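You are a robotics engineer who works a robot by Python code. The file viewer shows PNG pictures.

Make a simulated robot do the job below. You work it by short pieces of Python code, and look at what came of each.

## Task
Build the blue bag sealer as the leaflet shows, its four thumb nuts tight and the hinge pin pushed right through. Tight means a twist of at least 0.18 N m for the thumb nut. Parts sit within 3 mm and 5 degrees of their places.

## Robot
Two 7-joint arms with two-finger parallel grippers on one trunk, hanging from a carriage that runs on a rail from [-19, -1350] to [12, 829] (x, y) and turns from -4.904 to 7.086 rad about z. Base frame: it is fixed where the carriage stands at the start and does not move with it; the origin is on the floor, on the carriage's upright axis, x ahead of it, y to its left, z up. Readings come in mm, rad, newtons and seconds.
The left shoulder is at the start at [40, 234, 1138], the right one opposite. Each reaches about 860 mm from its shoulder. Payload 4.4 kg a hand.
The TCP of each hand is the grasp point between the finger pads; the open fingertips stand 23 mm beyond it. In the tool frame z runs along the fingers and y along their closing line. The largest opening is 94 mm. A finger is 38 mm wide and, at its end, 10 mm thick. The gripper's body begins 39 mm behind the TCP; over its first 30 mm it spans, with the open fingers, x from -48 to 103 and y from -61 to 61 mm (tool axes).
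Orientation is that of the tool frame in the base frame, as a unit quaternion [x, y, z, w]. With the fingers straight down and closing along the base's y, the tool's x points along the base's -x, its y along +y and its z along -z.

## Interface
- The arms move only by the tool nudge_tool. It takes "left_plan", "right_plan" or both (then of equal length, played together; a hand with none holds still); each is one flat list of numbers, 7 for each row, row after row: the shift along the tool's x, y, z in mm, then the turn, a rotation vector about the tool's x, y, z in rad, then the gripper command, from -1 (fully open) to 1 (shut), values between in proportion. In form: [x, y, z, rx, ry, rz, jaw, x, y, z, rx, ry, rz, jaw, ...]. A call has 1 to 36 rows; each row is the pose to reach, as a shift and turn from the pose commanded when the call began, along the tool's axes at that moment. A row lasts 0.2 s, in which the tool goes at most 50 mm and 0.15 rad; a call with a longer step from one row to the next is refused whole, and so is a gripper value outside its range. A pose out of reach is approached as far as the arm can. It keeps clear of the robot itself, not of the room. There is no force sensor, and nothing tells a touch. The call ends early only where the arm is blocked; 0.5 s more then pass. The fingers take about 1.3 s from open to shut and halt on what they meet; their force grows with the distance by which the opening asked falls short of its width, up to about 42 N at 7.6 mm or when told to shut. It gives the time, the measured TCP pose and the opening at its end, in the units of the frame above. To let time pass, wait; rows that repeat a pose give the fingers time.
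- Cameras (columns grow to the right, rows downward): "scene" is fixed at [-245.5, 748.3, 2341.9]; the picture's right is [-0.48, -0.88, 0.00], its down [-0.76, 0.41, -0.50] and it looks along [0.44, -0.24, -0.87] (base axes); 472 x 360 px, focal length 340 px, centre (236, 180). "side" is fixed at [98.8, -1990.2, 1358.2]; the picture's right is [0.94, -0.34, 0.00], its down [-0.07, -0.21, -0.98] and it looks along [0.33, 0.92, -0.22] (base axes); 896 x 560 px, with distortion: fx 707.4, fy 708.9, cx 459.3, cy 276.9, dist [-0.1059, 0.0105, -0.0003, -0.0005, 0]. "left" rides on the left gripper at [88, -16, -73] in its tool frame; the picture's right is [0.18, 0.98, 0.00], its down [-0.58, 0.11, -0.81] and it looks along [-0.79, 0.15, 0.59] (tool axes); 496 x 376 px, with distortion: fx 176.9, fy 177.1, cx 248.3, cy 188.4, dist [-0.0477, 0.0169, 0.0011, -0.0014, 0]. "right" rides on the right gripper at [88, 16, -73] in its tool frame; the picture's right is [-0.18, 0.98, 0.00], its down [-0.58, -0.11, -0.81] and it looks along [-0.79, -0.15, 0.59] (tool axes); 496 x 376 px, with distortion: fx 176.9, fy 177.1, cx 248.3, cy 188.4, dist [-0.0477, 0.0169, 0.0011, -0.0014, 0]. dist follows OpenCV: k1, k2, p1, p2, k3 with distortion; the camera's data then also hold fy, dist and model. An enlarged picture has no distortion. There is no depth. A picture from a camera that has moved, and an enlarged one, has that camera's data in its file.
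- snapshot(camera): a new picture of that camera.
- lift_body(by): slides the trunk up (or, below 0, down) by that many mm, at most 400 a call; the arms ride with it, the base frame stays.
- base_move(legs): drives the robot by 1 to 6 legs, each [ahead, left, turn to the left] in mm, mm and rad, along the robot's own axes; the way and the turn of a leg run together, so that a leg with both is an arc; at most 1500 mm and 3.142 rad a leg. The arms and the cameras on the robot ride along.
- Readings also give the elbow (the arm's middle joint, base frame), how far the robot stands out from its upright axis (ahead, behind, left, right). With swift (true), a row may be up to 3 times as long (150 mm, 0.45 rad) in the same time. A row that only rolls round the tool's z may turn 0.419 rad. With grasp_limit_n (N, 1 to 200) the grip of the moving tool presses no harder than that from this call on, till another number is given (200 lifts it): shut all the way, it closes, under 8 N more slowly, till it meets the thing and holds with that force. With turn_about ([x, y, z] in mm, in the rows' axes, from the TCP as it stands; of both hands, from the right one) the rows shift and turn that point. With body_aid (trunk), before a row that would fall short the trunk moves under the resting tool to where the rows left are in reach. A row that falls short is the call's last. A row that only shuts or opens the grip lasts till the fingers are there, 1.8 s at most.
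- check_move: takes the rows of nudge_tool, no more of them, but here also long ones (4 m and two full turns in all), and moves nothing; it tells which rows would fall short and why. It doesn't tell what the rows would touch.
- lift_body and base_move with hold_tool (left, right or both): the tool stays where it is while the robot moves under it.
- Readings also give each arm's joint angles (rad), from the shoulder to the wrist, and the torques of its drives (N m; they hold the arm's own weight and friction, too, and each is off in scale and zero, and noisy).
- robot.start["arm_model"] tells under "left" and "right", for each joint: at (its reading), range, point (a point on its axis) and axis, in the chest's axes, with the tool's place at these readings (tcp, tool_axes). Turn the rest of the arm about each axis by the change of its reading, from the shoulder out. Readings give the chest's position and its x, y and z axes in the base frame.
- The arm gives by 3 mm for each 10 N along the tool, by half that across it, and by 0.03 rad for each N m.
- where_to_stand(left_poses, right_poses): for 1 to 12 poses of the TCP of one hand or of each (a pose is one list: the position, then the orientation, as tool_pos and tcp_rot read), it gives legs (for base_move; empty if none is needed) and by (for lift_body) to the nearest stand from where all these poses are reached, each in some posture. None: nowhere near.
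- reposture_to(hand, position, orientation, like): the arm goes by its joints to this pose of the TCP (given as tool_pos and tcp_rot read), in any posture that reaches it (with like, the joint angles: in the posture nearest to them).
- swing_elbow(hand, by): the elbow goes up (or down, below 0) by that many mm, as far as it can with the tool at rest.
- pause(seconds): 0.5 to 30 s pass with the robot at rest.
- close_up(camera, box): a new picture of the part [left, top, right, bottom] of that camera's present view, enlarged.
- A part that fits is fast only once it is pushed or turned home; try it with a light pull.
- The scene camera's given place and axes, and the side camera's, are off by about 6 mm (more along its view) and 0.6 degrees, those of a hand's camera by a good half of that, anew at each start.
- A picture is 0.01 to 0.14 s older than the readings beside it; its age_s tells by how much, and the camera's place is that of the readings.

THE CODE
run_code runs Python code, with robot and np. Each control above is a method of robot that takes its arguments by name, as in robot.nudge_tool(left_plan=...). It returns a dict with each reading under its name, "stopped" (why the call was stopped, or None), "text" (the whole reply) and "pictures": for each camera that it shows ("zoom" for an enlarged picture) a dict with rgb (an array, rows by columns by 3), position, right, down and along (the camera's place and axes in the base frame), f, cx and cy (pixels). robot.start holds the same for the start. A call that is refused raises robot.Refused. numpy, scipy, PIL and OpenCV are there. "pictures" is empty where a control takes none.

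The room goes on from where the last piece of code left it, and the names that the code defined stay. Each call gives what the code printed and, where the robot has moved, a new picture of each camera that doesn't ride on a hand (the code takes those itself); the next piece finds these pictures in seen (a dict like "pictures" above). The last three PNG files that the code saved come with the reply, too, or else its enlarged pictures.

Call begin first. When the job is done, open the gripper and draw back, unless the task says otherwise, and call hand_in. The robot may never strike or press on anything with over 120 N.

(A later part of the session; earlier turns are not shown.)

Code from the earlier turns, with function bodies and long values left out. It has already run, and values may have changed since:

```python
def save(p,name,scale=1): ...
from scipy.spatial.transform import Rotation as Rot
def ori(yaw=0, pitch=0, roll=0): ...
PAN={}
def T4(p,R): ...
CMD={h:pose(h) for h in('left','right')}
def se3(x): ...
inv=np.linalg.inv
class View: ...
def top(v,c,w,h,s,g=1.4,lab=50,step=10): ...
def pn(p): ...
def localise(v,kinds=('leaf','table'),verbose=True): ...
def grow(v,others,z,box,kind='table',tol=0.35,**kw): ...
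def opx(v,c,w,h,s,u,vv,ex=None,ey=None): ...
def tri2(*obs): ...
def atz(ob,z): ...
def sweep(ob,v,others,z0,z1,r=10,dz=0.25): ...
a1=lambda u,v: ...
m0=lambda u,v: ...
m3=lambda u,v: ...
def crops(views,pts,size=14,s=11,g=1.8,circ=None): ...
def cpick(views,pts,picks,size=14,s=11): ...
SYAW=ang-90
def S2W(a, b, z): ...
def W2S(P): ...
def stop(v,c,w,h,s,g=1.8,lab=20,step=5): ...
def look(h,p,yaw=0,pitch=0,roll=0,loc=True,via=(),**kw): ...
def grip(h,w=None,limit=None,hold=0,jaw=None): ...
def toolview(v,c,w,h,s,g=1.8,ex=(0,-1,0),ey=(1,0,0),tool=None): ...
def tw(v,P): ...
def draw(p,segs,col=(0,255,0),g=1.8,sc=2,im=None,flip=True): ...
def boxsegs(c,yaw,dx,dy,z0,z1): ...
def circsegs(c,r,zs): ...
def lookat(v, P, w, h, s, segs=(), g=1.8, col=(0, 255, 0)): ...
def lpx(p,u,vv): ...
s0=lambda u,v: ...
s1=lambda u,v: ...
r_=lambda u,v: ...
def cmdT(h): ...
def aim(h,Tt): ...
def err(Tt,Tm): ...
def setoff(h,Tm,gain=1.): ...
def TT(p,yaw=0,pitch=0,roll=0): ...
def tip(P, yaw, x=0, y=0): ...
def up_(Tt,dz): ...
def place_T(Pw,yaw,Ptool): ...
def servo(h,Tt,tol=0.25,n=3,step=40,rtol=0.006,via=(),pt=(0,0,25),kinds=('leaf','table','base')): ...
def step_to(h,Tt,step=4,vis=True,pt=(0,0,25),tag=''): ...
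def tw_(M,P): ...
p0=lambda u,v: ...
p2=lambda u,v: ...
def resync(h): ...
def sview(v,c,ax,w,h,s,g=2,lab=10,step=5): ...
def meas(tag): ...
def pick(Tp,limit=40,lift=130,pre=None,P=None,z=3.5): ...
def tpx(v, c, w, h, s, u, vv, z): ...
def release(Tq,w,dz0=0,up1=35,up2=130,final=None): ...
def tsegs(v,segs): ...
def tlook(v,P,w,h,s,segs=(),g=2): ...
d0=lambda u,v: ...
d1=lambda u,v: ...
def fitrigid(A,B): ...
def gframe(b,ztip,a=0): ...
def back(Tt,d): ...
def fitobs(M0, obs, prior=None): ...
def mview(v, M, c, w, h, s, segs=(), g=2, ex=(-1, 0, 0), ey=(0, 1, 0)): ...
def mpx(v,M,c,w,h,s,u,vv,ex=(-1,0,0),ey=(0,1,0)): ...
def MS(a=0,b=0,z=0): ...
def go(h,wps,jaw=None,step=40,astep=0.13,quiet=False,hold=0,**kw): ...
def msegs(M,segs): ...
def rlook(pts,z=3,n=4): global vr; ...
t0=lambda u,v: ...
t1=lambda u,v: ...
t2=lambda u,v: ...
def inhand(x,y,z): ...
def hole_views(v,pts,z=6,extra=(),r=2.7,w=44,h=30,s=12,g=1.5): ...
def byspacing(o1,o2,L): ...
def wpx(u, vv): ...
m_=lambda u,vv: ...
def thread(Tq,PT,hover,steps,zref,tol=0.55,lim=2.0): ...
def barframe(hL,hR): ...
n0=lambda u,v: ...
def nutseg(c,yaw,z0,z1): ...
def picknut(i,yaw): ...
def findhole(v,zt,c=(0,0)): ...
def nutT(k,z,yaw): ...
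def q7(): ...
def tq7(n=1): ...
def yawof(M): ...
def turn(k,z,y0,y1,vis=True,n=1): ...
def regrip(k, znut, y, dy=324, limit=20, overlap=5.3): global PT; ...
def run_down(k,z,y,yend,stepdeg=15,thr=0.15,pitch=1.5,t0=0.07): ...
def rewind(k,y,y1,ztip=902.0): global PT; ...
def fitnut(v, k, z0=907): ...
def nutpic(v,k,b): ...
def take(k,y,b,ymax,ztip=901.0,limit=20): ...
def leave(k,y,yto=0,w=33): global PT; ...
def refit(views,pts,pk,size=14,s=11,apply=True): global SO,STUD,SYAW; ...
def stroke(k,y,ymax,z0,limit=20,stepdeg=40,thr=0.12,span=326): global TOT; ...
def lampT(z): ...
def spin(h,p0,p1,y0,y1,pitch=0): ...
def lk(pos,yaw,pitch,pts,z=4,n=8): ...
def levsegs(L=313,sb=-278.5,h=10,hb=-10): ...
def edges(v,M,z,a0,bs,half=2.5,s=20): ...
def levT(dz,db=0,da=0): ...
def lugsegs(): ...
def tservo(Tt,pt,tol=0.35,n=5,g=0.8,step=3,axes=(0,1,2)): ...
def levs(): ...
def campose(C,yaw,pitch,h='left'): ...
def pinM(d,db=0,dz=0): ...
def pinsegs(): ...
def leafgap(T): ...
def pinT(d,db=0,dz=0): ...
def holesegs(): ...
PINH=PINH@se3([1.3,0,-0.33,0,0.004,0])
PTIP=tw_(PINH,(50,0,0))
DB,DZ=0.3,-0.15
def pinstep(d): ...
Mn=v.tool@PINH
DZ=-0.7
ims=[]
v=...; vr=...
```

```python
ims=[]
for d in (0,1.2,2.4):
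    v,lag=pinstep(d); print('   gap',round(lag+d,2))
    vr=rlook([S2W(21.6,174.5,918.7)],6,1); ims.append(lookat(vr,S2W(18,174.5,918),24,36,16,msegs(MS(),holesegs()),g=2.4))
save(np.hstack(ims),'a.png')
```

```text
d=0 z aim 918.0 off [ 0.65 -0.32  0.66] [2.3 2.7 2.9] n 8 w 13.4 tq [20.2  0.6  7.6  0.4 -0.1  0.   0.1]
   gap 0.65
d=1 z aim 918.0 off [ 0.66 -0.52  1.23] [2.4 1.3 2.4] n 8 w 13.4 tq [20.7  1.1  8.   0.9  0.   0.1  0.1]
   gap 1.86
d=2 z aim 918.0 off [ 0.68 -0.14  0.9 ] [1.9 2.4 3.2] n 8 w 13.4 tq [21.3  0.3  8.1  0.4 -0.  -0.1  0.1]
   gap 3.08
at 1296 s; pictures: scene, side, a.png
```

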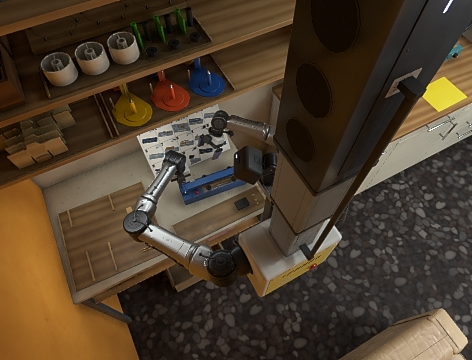

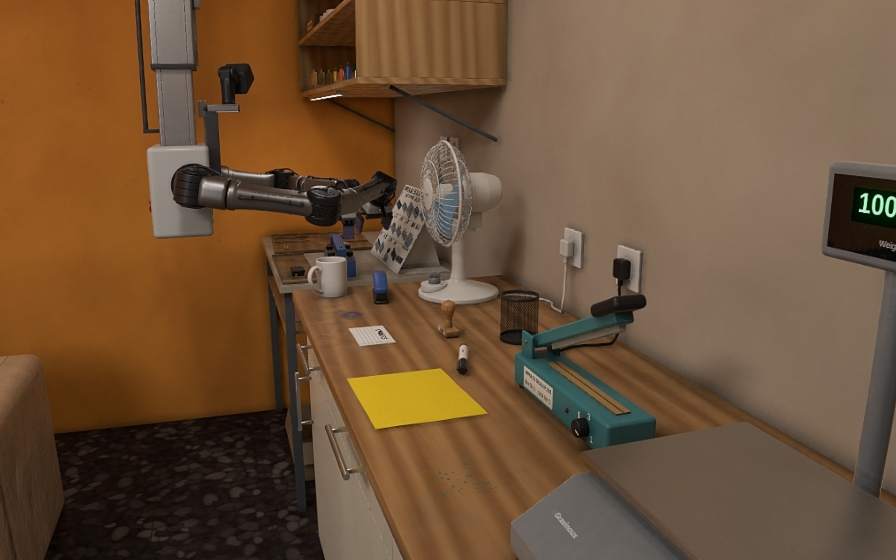

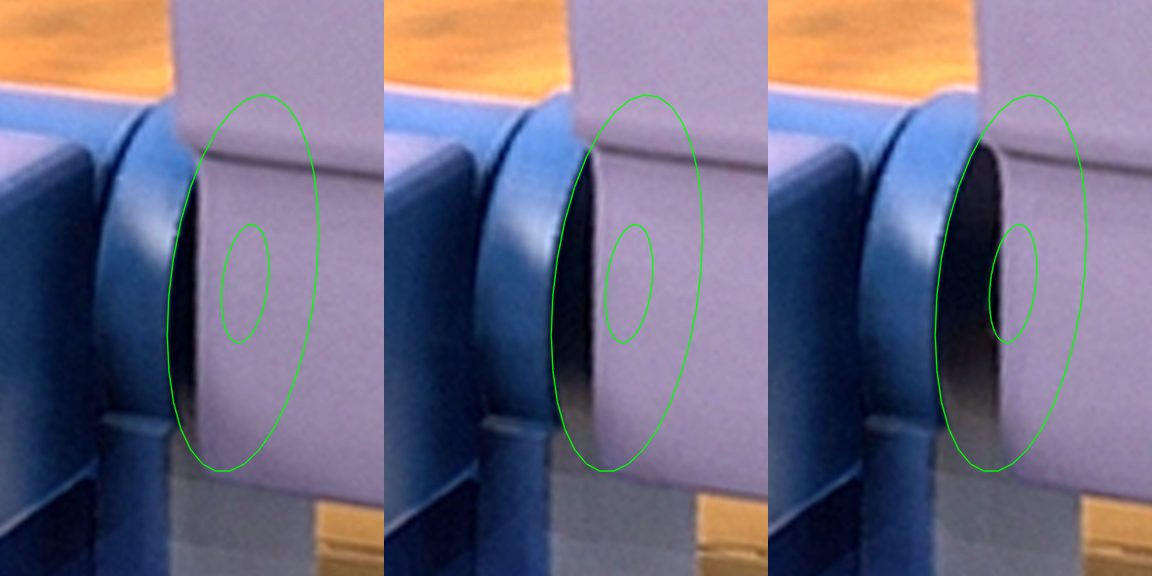

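```python
for d in (0.5,-1.2):
    v,lag=pinstep(d); print('   gap',round(lag+d,2))
grip('left',26)
T0=pinT(-0.5,DB,DZ)
go('left',[aim('left',up_(T0,25))+(6,),aim('left',up_(T0,55))],quiet=True); grip('left',74)
P0=CMD['left'][0].copy(); spin('left',P0,S2W(6,174.5,990),SYAW-180,SYAW-90)
# tool for the squeeze: closing along a, rolled so that the head-side finger is lower
Rq=Rot.from_rotvec(np.radians(5)*Rot.from_euler('z',SYAW,degrees=True).apply([0,1,0]))*ori(SYAW-90)
Ts=T4(S2W(5.8,174.5,921.6)-Rq.apply([0,0,23]),Rq)
print([W2S(tw_(Ts,(0,y,23))) for y in (-37,-27.5,27.5,37)])
v=servo('left',up_(Ts,18),step=10,tol=0.6,n=3,pt=(0,0,23))
v.at(S2W(5,174.5,918),4)
vr=rlook([S2W(21.6,174.5,918.7),S2W(-25,174.5,918.7)],6,3)
def pinw(d=0): return msegs(pinM(d),pinsegs())
save(lookat(vr,S2W(5,174.5,930),110,60,12,pinw(),g=2.2),'a.png')
save(mview(v,MS(),(5,174.5,918.75),100,50,12,msegs(inv(MS()),pinw()),g=2.2),'b.png')
```

```text
d=0 z aim 918.0 off [ 0.32 -0.19  0.75] [2.3 1.2 2.8] n 8 w 13.4 tq [20.9  1.2  8.2  0.5  0.  -0.1  0.1]
   gap 0.82
d=-1 z aim 918.0 off [1.23 0.14 0.77] [1.3 0.7 3.4] n 8 w 13.4 tq [20.2  1.6  8.   1.   0.1 -0.3  0.2]
   gap 0.03
left width 26.3
left width 73.5
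left t=1304 [535.1 602.7 990.1] d [-0.07 -1.84  0.1 ] ypr [-96.32  -0.09   0.24] w 73.5 q [ 1.44  0.73 -1.41  1.78  1.49 -1.67 -0.64] elb [ 344  866 1126] -295.0
[array([-31.06, 174.5 , 924.82]), array([-21.6, 174.5, 924. ]), array([ 33.2, 174.5, 919.2]), array([ 42.66, 174.5 , 918.38])]
servo left n 22 err [-0.24  0.19 -0.63] [-1.2 -0.1 -1.4] w 73.5
servo left n 22 err [-0.2   0.1  -0.74] [-1.4  0.9 -1.2] w 73.5
servo left n 21 err [-0.19  0.03  0.32] [-1.4  1.1 -1.3] w 73.5
at 1306 s; pictures: scene, side, a.png, b.png
```

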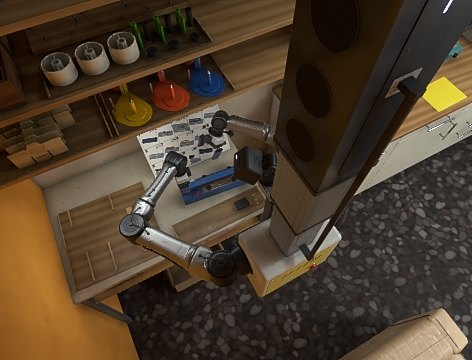

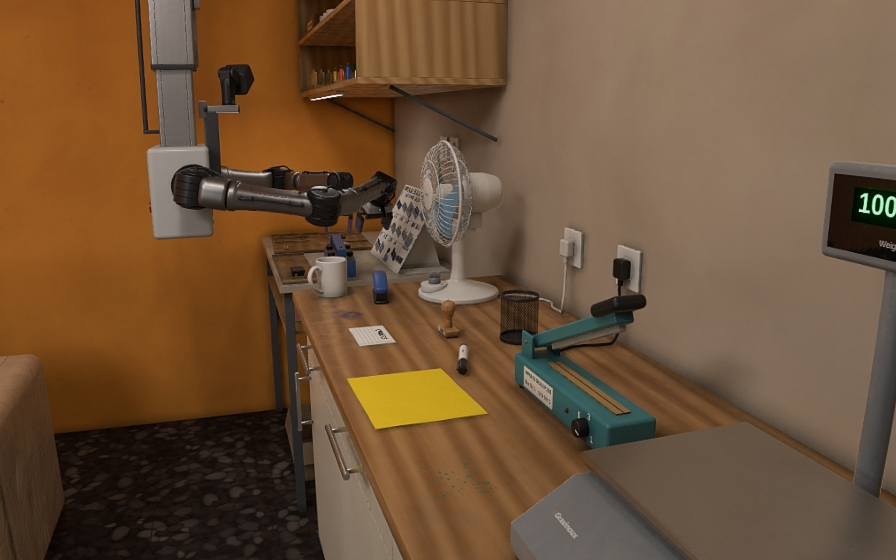

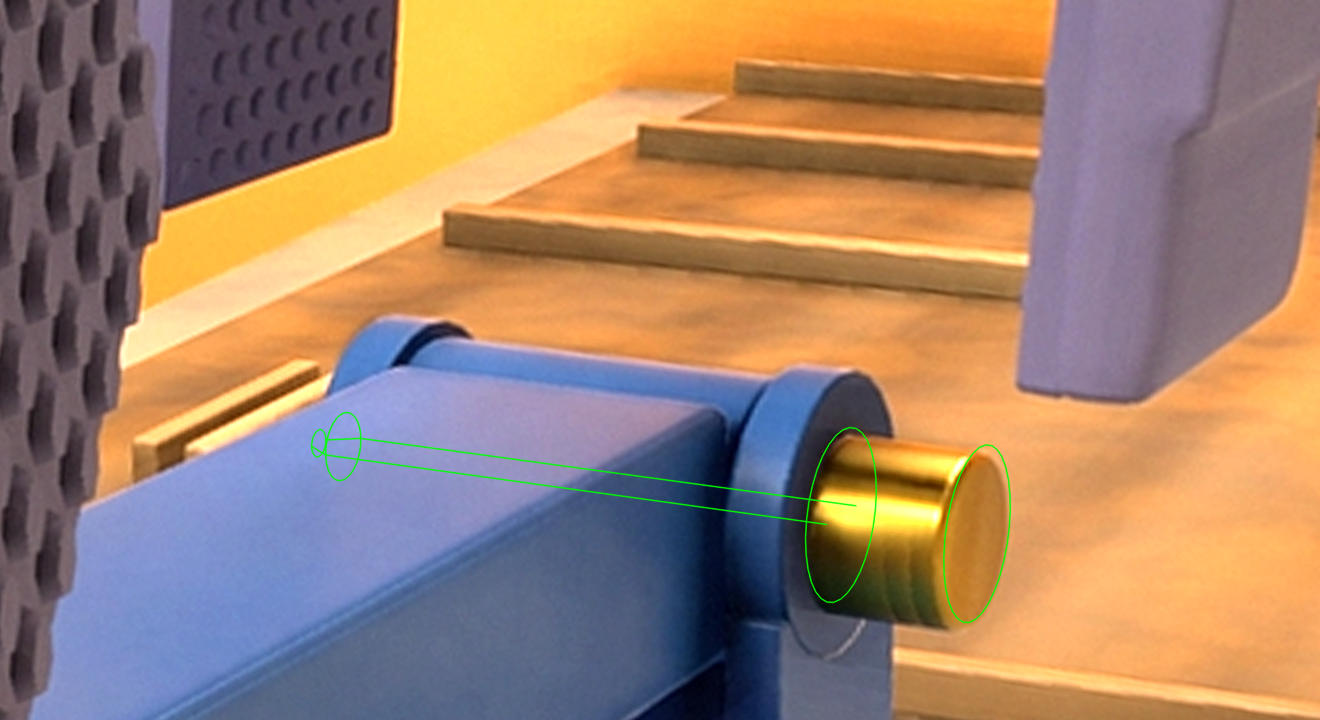

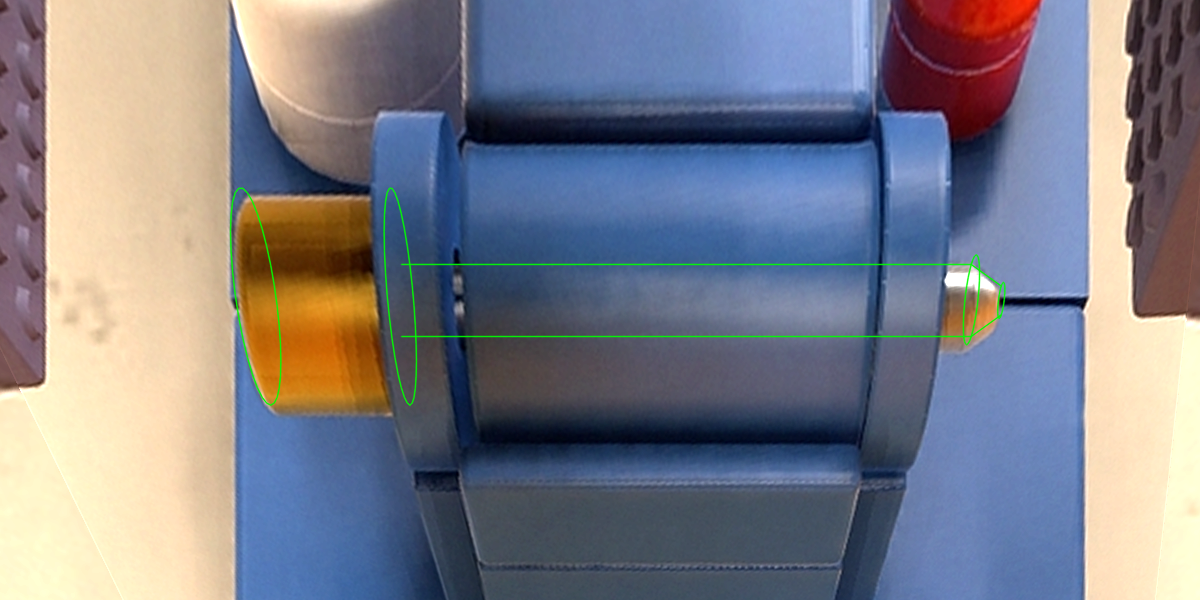

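```python
v=servo('left',Ts,step=4,tol=0.6,n=2,pt=(0,0,23))
grip('left',62)
vr=rlook([S2W(21.6,174.5,918.7)],6,1); i0=lookat(vr,S2W(22,174.5,922),44,40,14,pinw(),g=2.2)
grip('left',None,limit=28,hold=4)
v=localise(View('left')); v.at(S2W(5,174.5,918),4); print(W2S(tw(v,(0,0,23))))
vr=rlook([S2W(21.6,174.5,918.7)],6,1); i1=lookat(vr,S2W(22,174.5,922),44,40,14,pinw(),g=2.2)
save(np.hstack([i0,i1]),'a.png')
save(mview(v,MS(),(5,174.5,918.75),100,50,12,msegs(inv(MS()),pinw()),g=2.2),'b.png')
```

```text
servo left n 17 err [-0.15 -0.18  0.79] [-0.6  0.7 -1.2] w 73.5
servo left n 17 err [-0.19 -0.17 -0.28] [-1.   1.2 -1. ] w 73.5
left width 61.6
left width 55.8
loc left n 17 / 17 leaf 7 corr [ 0.2 -0.3  0.1 -0.8 -0.8  1.6] sd [0.06 0.1  0.06] med 0.06
[  5.33 174.69 921.99]
at 1317 s; pictures: scene, side, a.png, b.png
```

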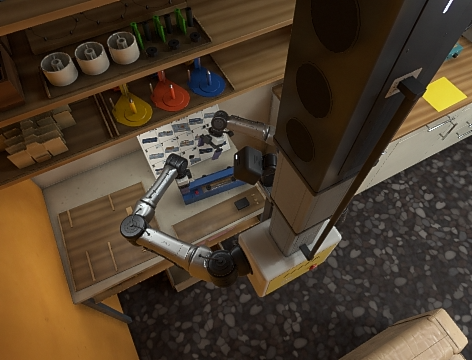

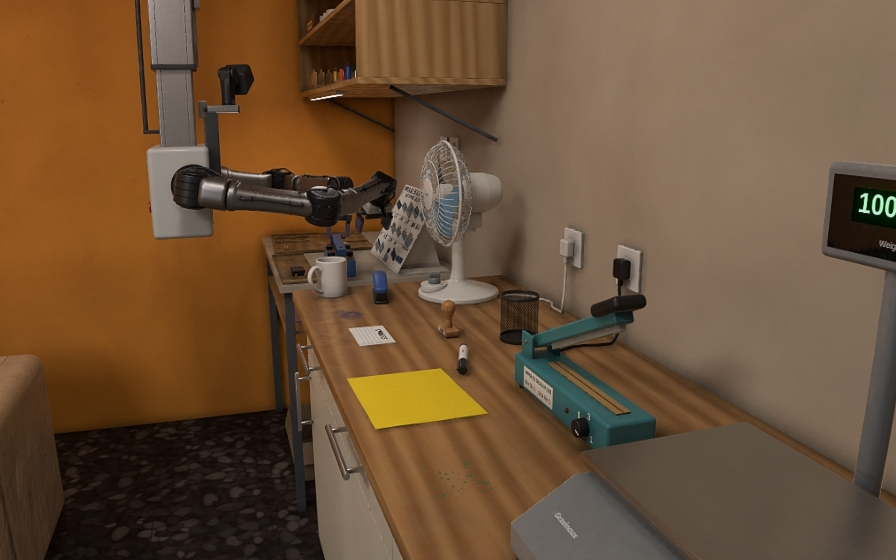

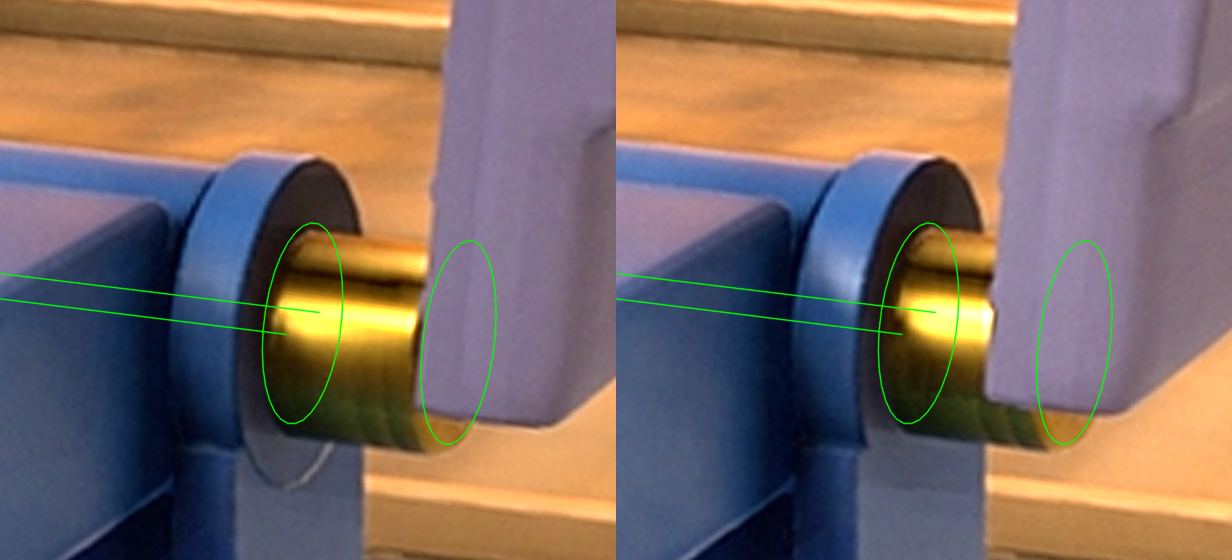

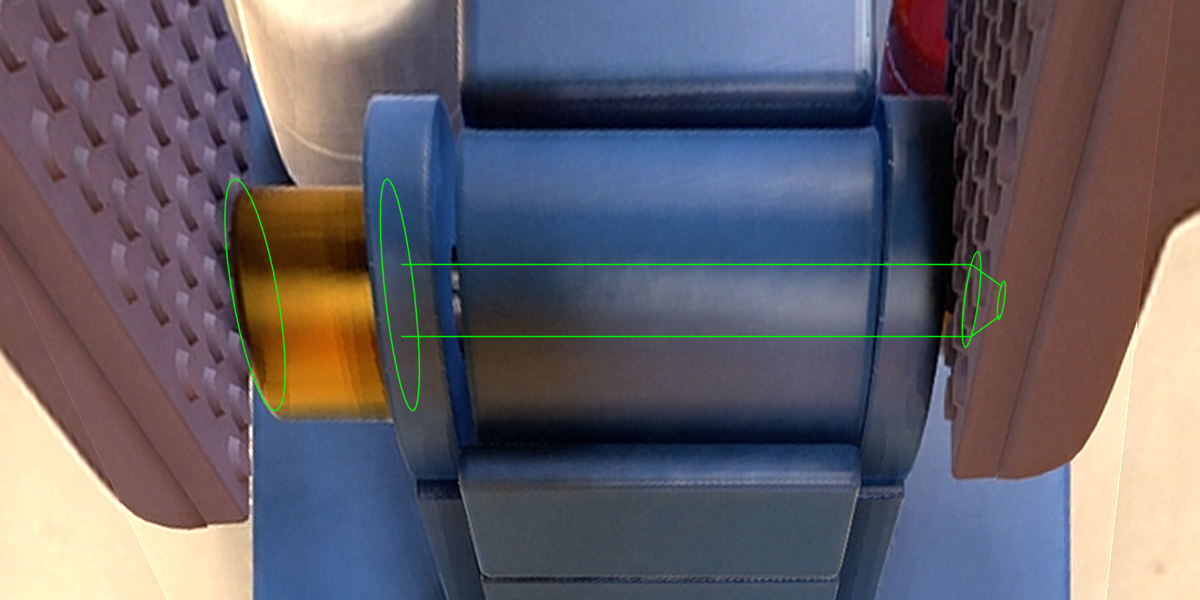

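```python
grip('left',72)
go('left',[aim('left',up_(Ts,20))+(6,),(S2W(6,174.5,990),ori(SYAW-90))],quiet=True)
DB,DZ=0.2,-0.45
T0=pinT(0,DB,DZ)
spin('left',CMD['left'][0].copy(),up_(T0,55)[:3,3],SYAW-90,SYAW-180); grip('left',26)
PH=PINH[:3,3]
v=servo('left',up_(T0,22),step=10,tol=0.6,n=2,pt=PH)
v=tservo(T0,PH,tol=0.5,n=3,step=5)
grip('left',None,limit=30,hold=1)
ims=[]
for d in (0,1.2,2.2):
    v,lag=pinstep(d); print('   gap',round(lag+d,2))
    vr=rlook([S2W(21.6,174.5,918.7)],6,1); ims.append(lookat(vr,S2W(18,174.5,918),24,36,16,msegs(MS(),holesegs()),g=2.4))
save(np.hstack(ims),'a.png')
```

```text
left width 72.6
left t=1324 [572.6 600.7 989. ] d [0.19 0.24 0.46] ypr [173.46   0.13  -0.22] w 72.6 q [ 1.47  0.66 -1.44  1.62  1.5  -1.65 -2.3 ] elb [ 363  846 1130] -295.0
left width 26.7
servo left n 6 err [-0.18 -0.92 -0.41] [-4.6  0.4  1.3] w 26.7
servo left n 6 err [ 0.24 -0.14 -0.29] [-4.2  0.9  1.3] w 26.7
tservo n 6 err(abz) [0.29 0.13 0.32] [-3.7  2.   1.1]
left width 13.7
d=0 z aim 918.3 off [-0.19 -0.11 -0.47] [ 3.6 -1.6 -1. ] n 7 w 13.7 tq [21.   0.5  8.   0.5  0.  -0.   0.1]
   gap -0.19
d=1 z aim 918.3 off [-0.13 -0.43 -0.32] [ 3.9 -0.7 -1.5] n 8 w 13.7 tq [21.2 -0.   8.1  0.3  0.1  0.   0. ]
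   gap 1.07
d=2 z aim 918.3 off [-0.19 -0.44 -0.29] [ 4.1 -0.5 -2.2] n 8 w 13.7 tq [21.2  0.2  8.1  0.7  0.   0.2  0.1]
   gap 2.01
at 1332 s; pictures: scene, side, a.png
```

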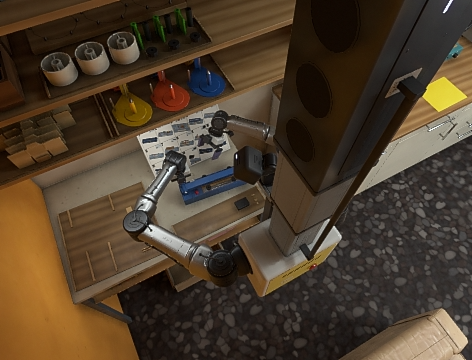

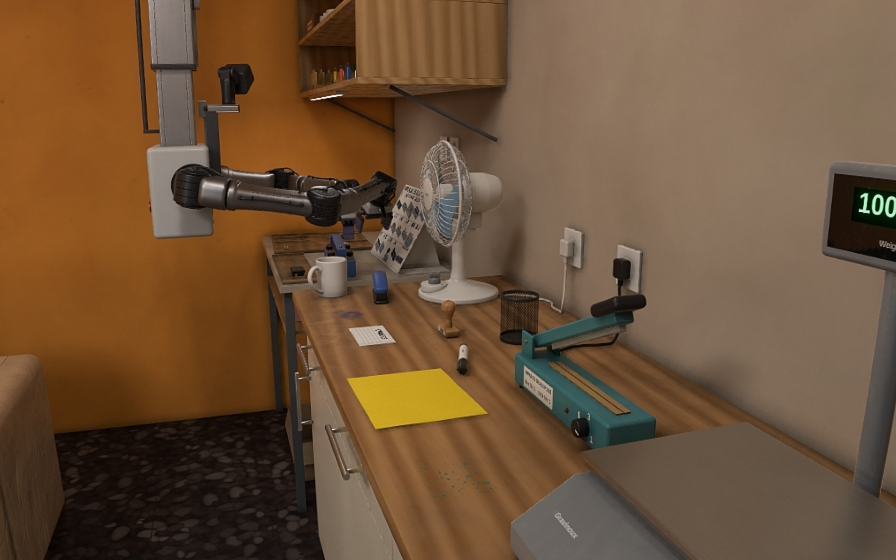

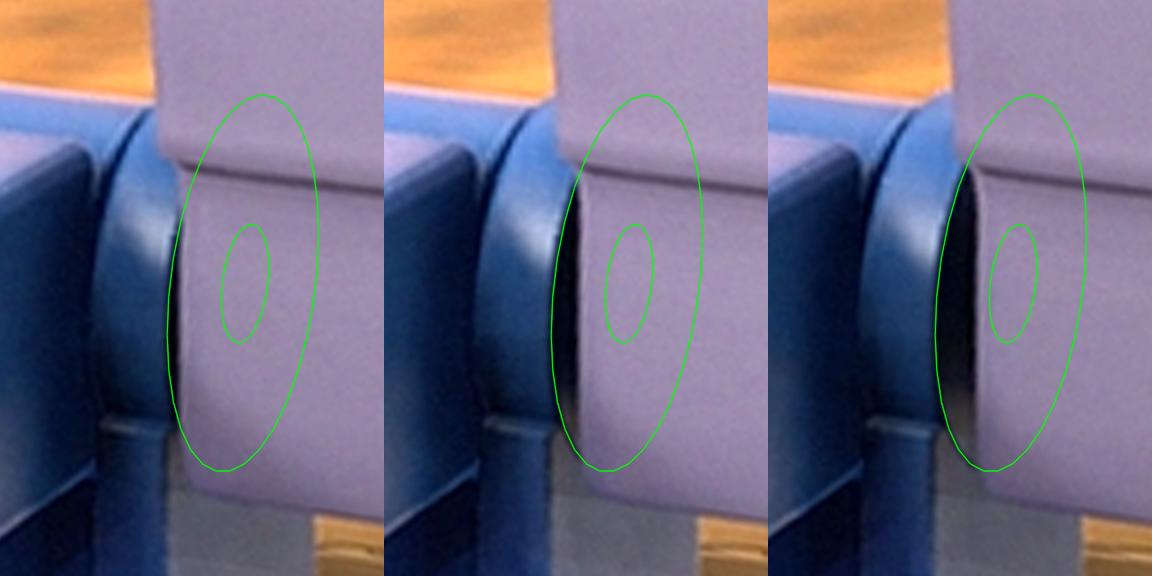

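```python
for d in (0.8,-0.6):
    v,lag=pinstep(d); print('   gap',round(lag+d,2))
grip('left',26)
T0=pinT(-0.3,DB,DZ)
go('left',[aim('left',up_(T0,25))+(6,),aim('left',up_(T0,55))],quiet=True); grip('left',74)
spin('left',CMD['left'][0].copy(),S2W(6,174.5,990),SYAW-180,SYAW-90)
Ts=T4(S2W(5.5,174.5,921.6)-Rq.apply([0,0,23]),Rq)
v=servo('left',up_(Ts,18),step=10,tol=0.6,n=2,pt=(0,0,23))
v.at(S2W(5,174.5,918),4); i0=mview(v,MS(),(5,174.5,918.75),90,40,12,msegs(inv(MS()),pinw()),g=2.2)
v=servo('left',Ts,step=4,tol=0.6,n=2,pt=(0,0,23))
grip('left',62); grip('left',None,limit=25,hold=1); grip('left',None,limit=42,hold=3)
grip('left',72)
v=servo('left',up_(Ts,18),step=6,tol=1,n=1,pt=(0,0,23))
v.at(S2W(5,174.5,918),4); i1=mview(v,MS(),(5,174.5,918.75),90,40,12,msegs(inv(MS()),pinw()),g=2.2)
save(np.vstack([i0,i1]),'a.png')
vr=rlook([S2W(21.6,174.5,918.7)],6,1); save(lookat(vr,S2W(22,174.5,922),44,40,14,pinw(),g=2.2),'b.png')
```

```text
d=1 z aim 918.3 off [ 0.37 -0.29 -0.39] [ 2.8 -1.2 -1.3] n 8 w 13.7 tq [20.7  1.   8.3  0.5  0.  -0.   0.1]
   gap 1.17
d=-1 z aim 918.3 off [ 0.47 -0.26 -0.39] [ 3.6 -1.5 -0.9] n 7 w 13.7 tq [20.5  1.1  8.1  1.   0.1 -0.1  0.1]
   gap -0.13
left width 25.8
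left width 73.5
left t=1340 [536.4 603.1 990. ] d [ 1.23 -1.44  0.  ] ypr [-96.32   0.16   0.01] w 73.5 q [ 1.44  0.72 -1.4   1.78  1.49 -1.67 -0.64] elb [ 346  867 1122] -295.0
servo left n 23 err [-0.06  0.38  0.15] [ 6.   1.9 -4.4] w 73.5
servo left n 20 err [-0.07  0.16  0.28] [-6.7 -1.2 -4.3] w 73.5
servo left n 15 err [ 0.25  0.93 -0.43] [ 0.9 -0.4  1.4] w 73.5
servo left n 17 err [ 0.72 -0.48 -0.41] [1.4 0.1 2.2] w 73.5
left width 62.1
left width 55.2
left width 55.1
left width 72.3
servo left n 20 err [0.07 0.6  1.23] [-2.8 -0.8  1.9] w 72.3
at 1354 s; pictures: scene, side, a.png, b.png
```

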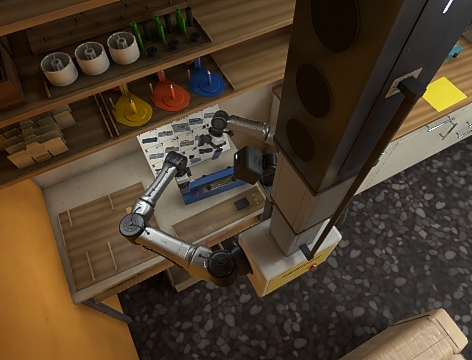

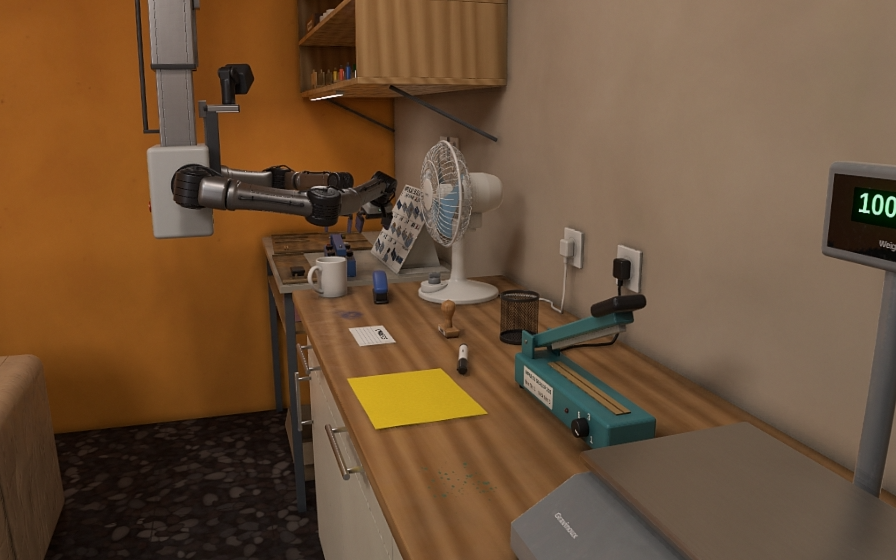

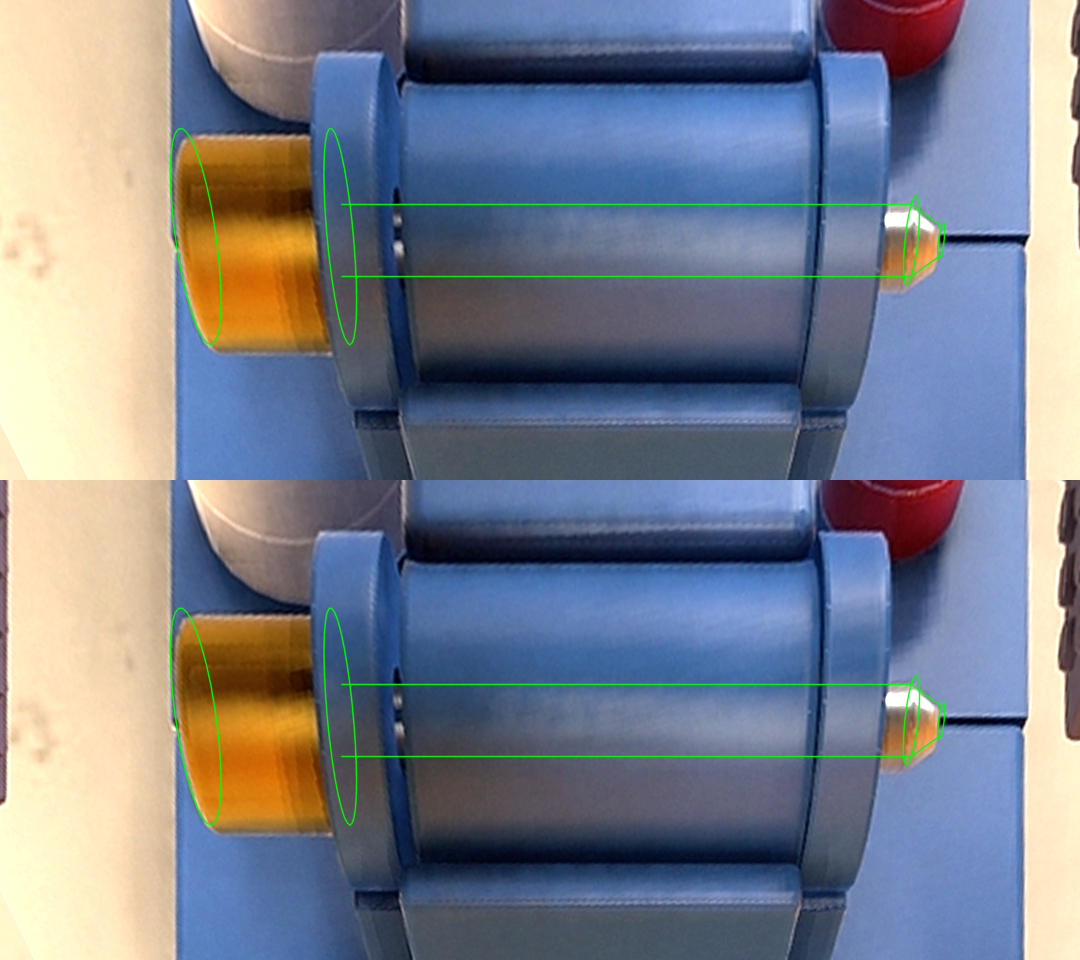

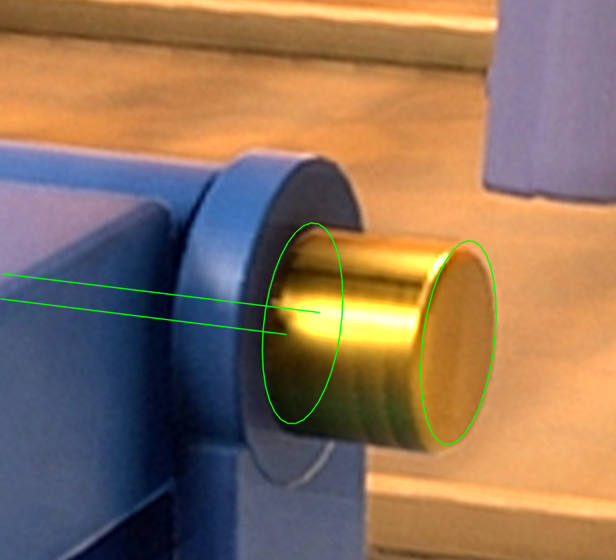

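```python
go('left',[(S2W(6,174.5,1010),ori(SYAW-90))],quiet=True); grip('left',92)
go('right',[((520,300,1045),ori(90,32)),((440,150,1030),ori(72,38))])
save(PAN[13],'a.png'); save(PAN[14],'b.png'); save(PAN[15],'c.png')
```

```text
left width 92.2
right t=1358 [ 441.6  149.6 1031.7] d [ 1.6 -0.4  1.7] ypr [72.13 37.9  -0.32] w 93.8 q [ 1.14  1.25 -1.07  2.17  1.76 -1.1  -0.41] elb [ 182 -172 1113] -295.0
at 1358 s; pictures: scene, side, a.png, b.png, c.png
```

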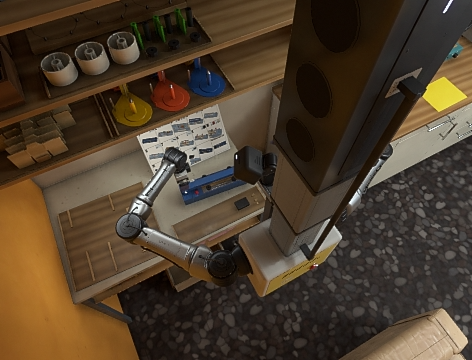

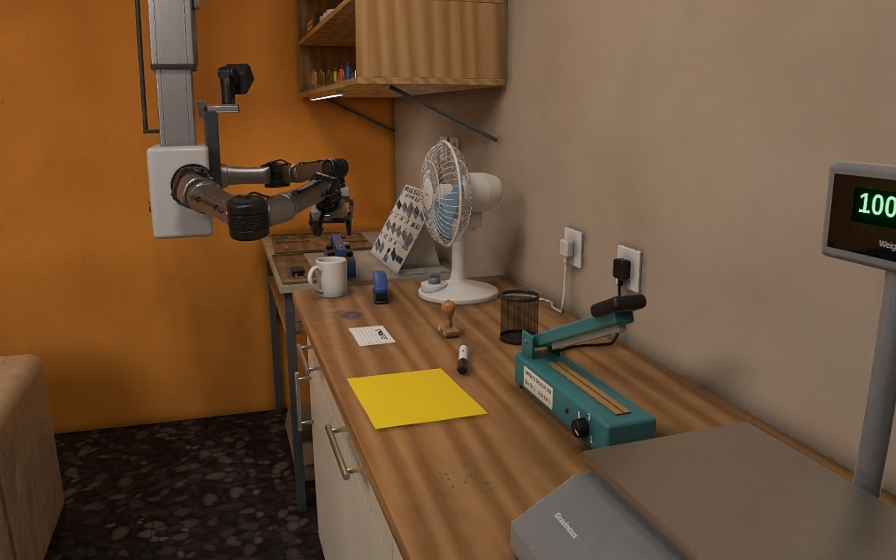

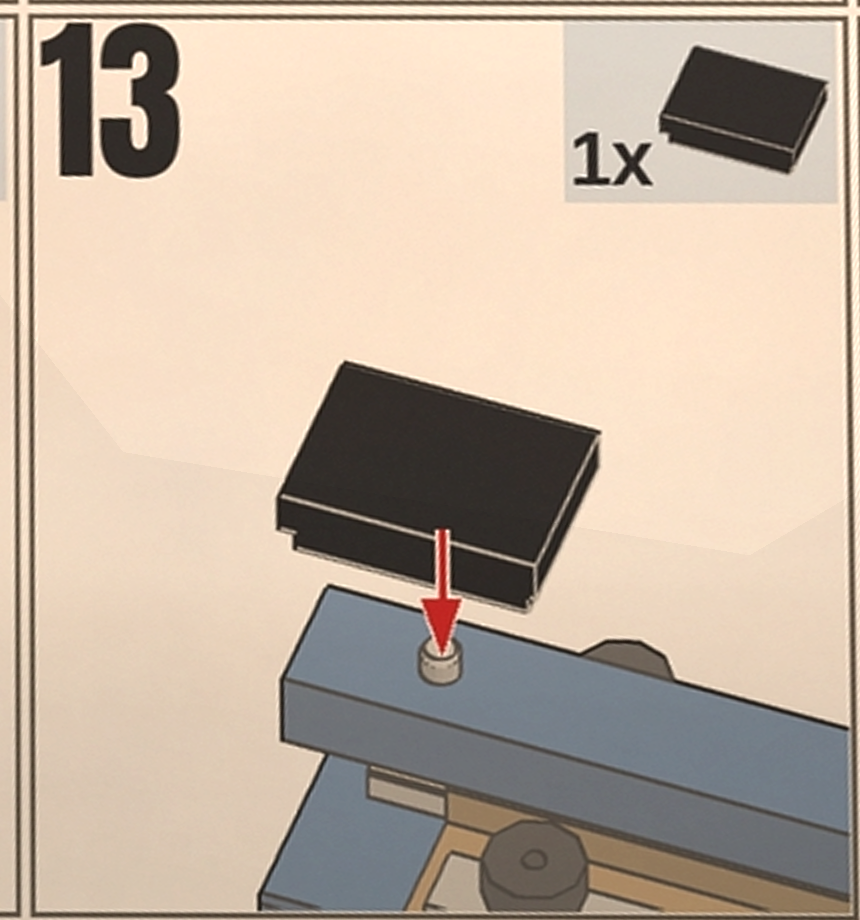

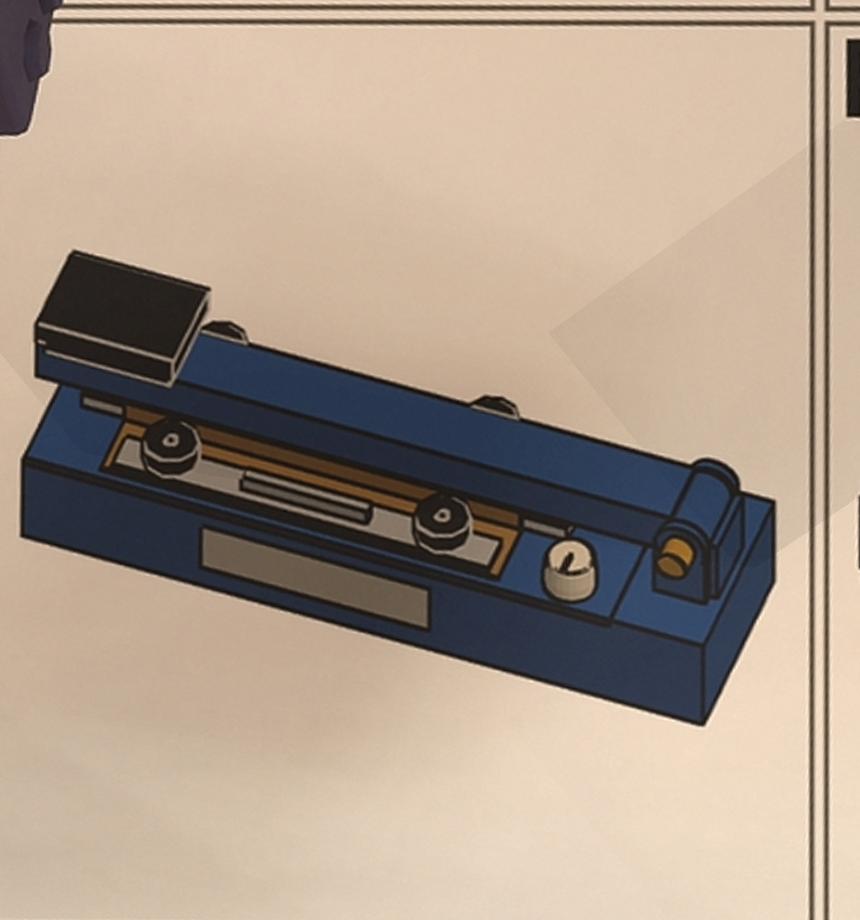

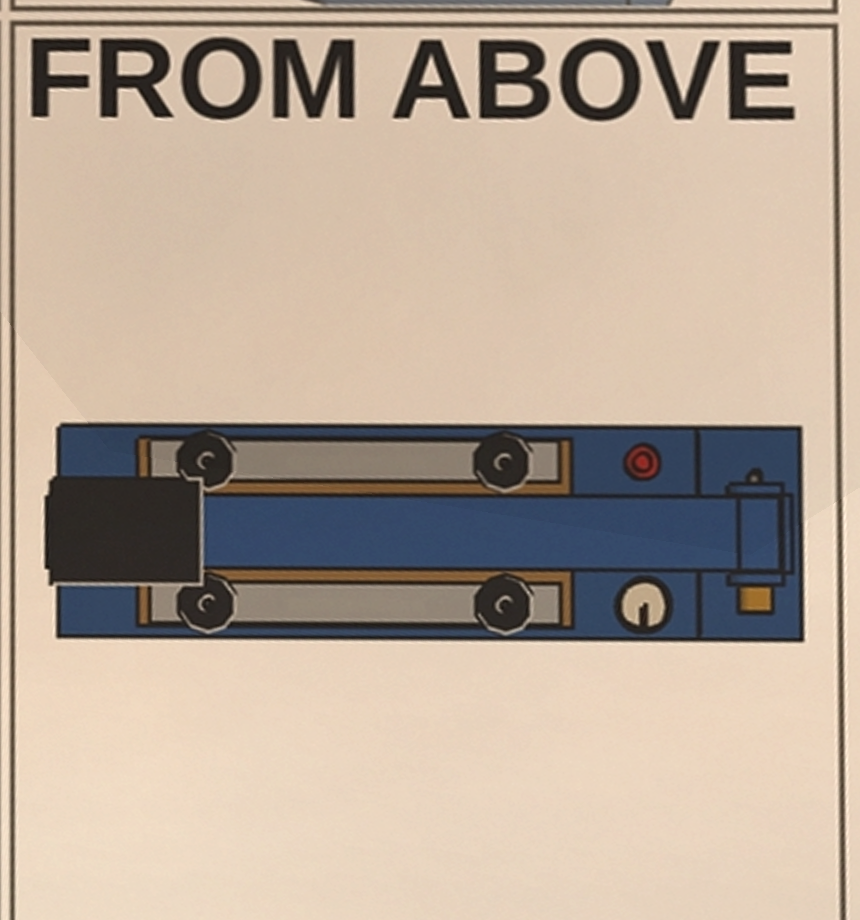

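```python
SP=S2W(0,-99.5,936.5)
v1=look('left',(520,420,1010),SYAW-90,0); v1.at(SP,6)
v2=look('left',(510,345,1010),SYAW,0); v2.at(SP,6)
save(np.hstack([stop(u,(0,-108,936.5),60,44,12,g=1.6,lab=10) for u in (v1,v2)]),'a.png')
HN=[(x,y,z) for x in (330,388) for y in (352,428) for z in (836,858)]
va=lk((385,385,930),0,15,HN,4.5,8)
vb=lk((365,385,930),-90,15,HN,4.5,8)
save(np.hstack([top(u,(358,390,857),100,80,7.5,g=3,lab=10,step=5) for u in (va,vb)]),'b.png')
save(np.hstack([lookat(u,(358,390,847),90,70,8.5,g=3.2) for u in (va,vb)]),'c.png')
```

```text
left t=1359 [ 519.6  419.4 1010.2] d [-0.4 -0.6  0.2] ypr [-96.81  -0.08  -0.09] w 92.2 q [ 1.49  0.31 -1.42  1.64  1.5  -1.7  -0.36] elb [ 411  725 1136] -295.0
loc left n 35 / 35 leaf 29 corr [-0.1 -0.1  0.2 -0.8 -1.1 -0.8] sd [0.13 0.1  0.11] med 0.05
left t=1362 [ 509.8  343.3 1010.6] d [-0.2 -1.7  0.6] ypr [-6.19 -0.35  0.1 ] w 92.2 q [ 1.48  0.12 -1.4   1.51  1.47 -1.73  1.28] elb [ 421  656 1123] -295.0
loc left n 17 / 17 leaf 8 corr [-0.3  0.6 -0.2  0.3 -1.4  0.5] sd [0.14 0.1  0.09] med 0.09
left t=1364 [384.  383.9 928.3] d [-1.  -1.1 -1.7] ypr [ 0.   14.82  0.  ] w 92.2 q [ 1.34  0.25 -1.58  2.12  1.1  -1.7   1.84] elb [ 409  705 1072] -295.0
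loc left n 0 / 0
left t=1367 [365.3 383.9 929.8] d [ 0.3 -1.1 -0.2] ypr [-90.01  14.87   0.08] w 92.2 q [ 1.42  0.38 -1.66  2.14  1.32 -1.27  0.21] elb [ 402  750 1107] -295.0
loc left n 0 / 0
at 1367 s; pictures: scene, side, a.png, b.png, c.png
```

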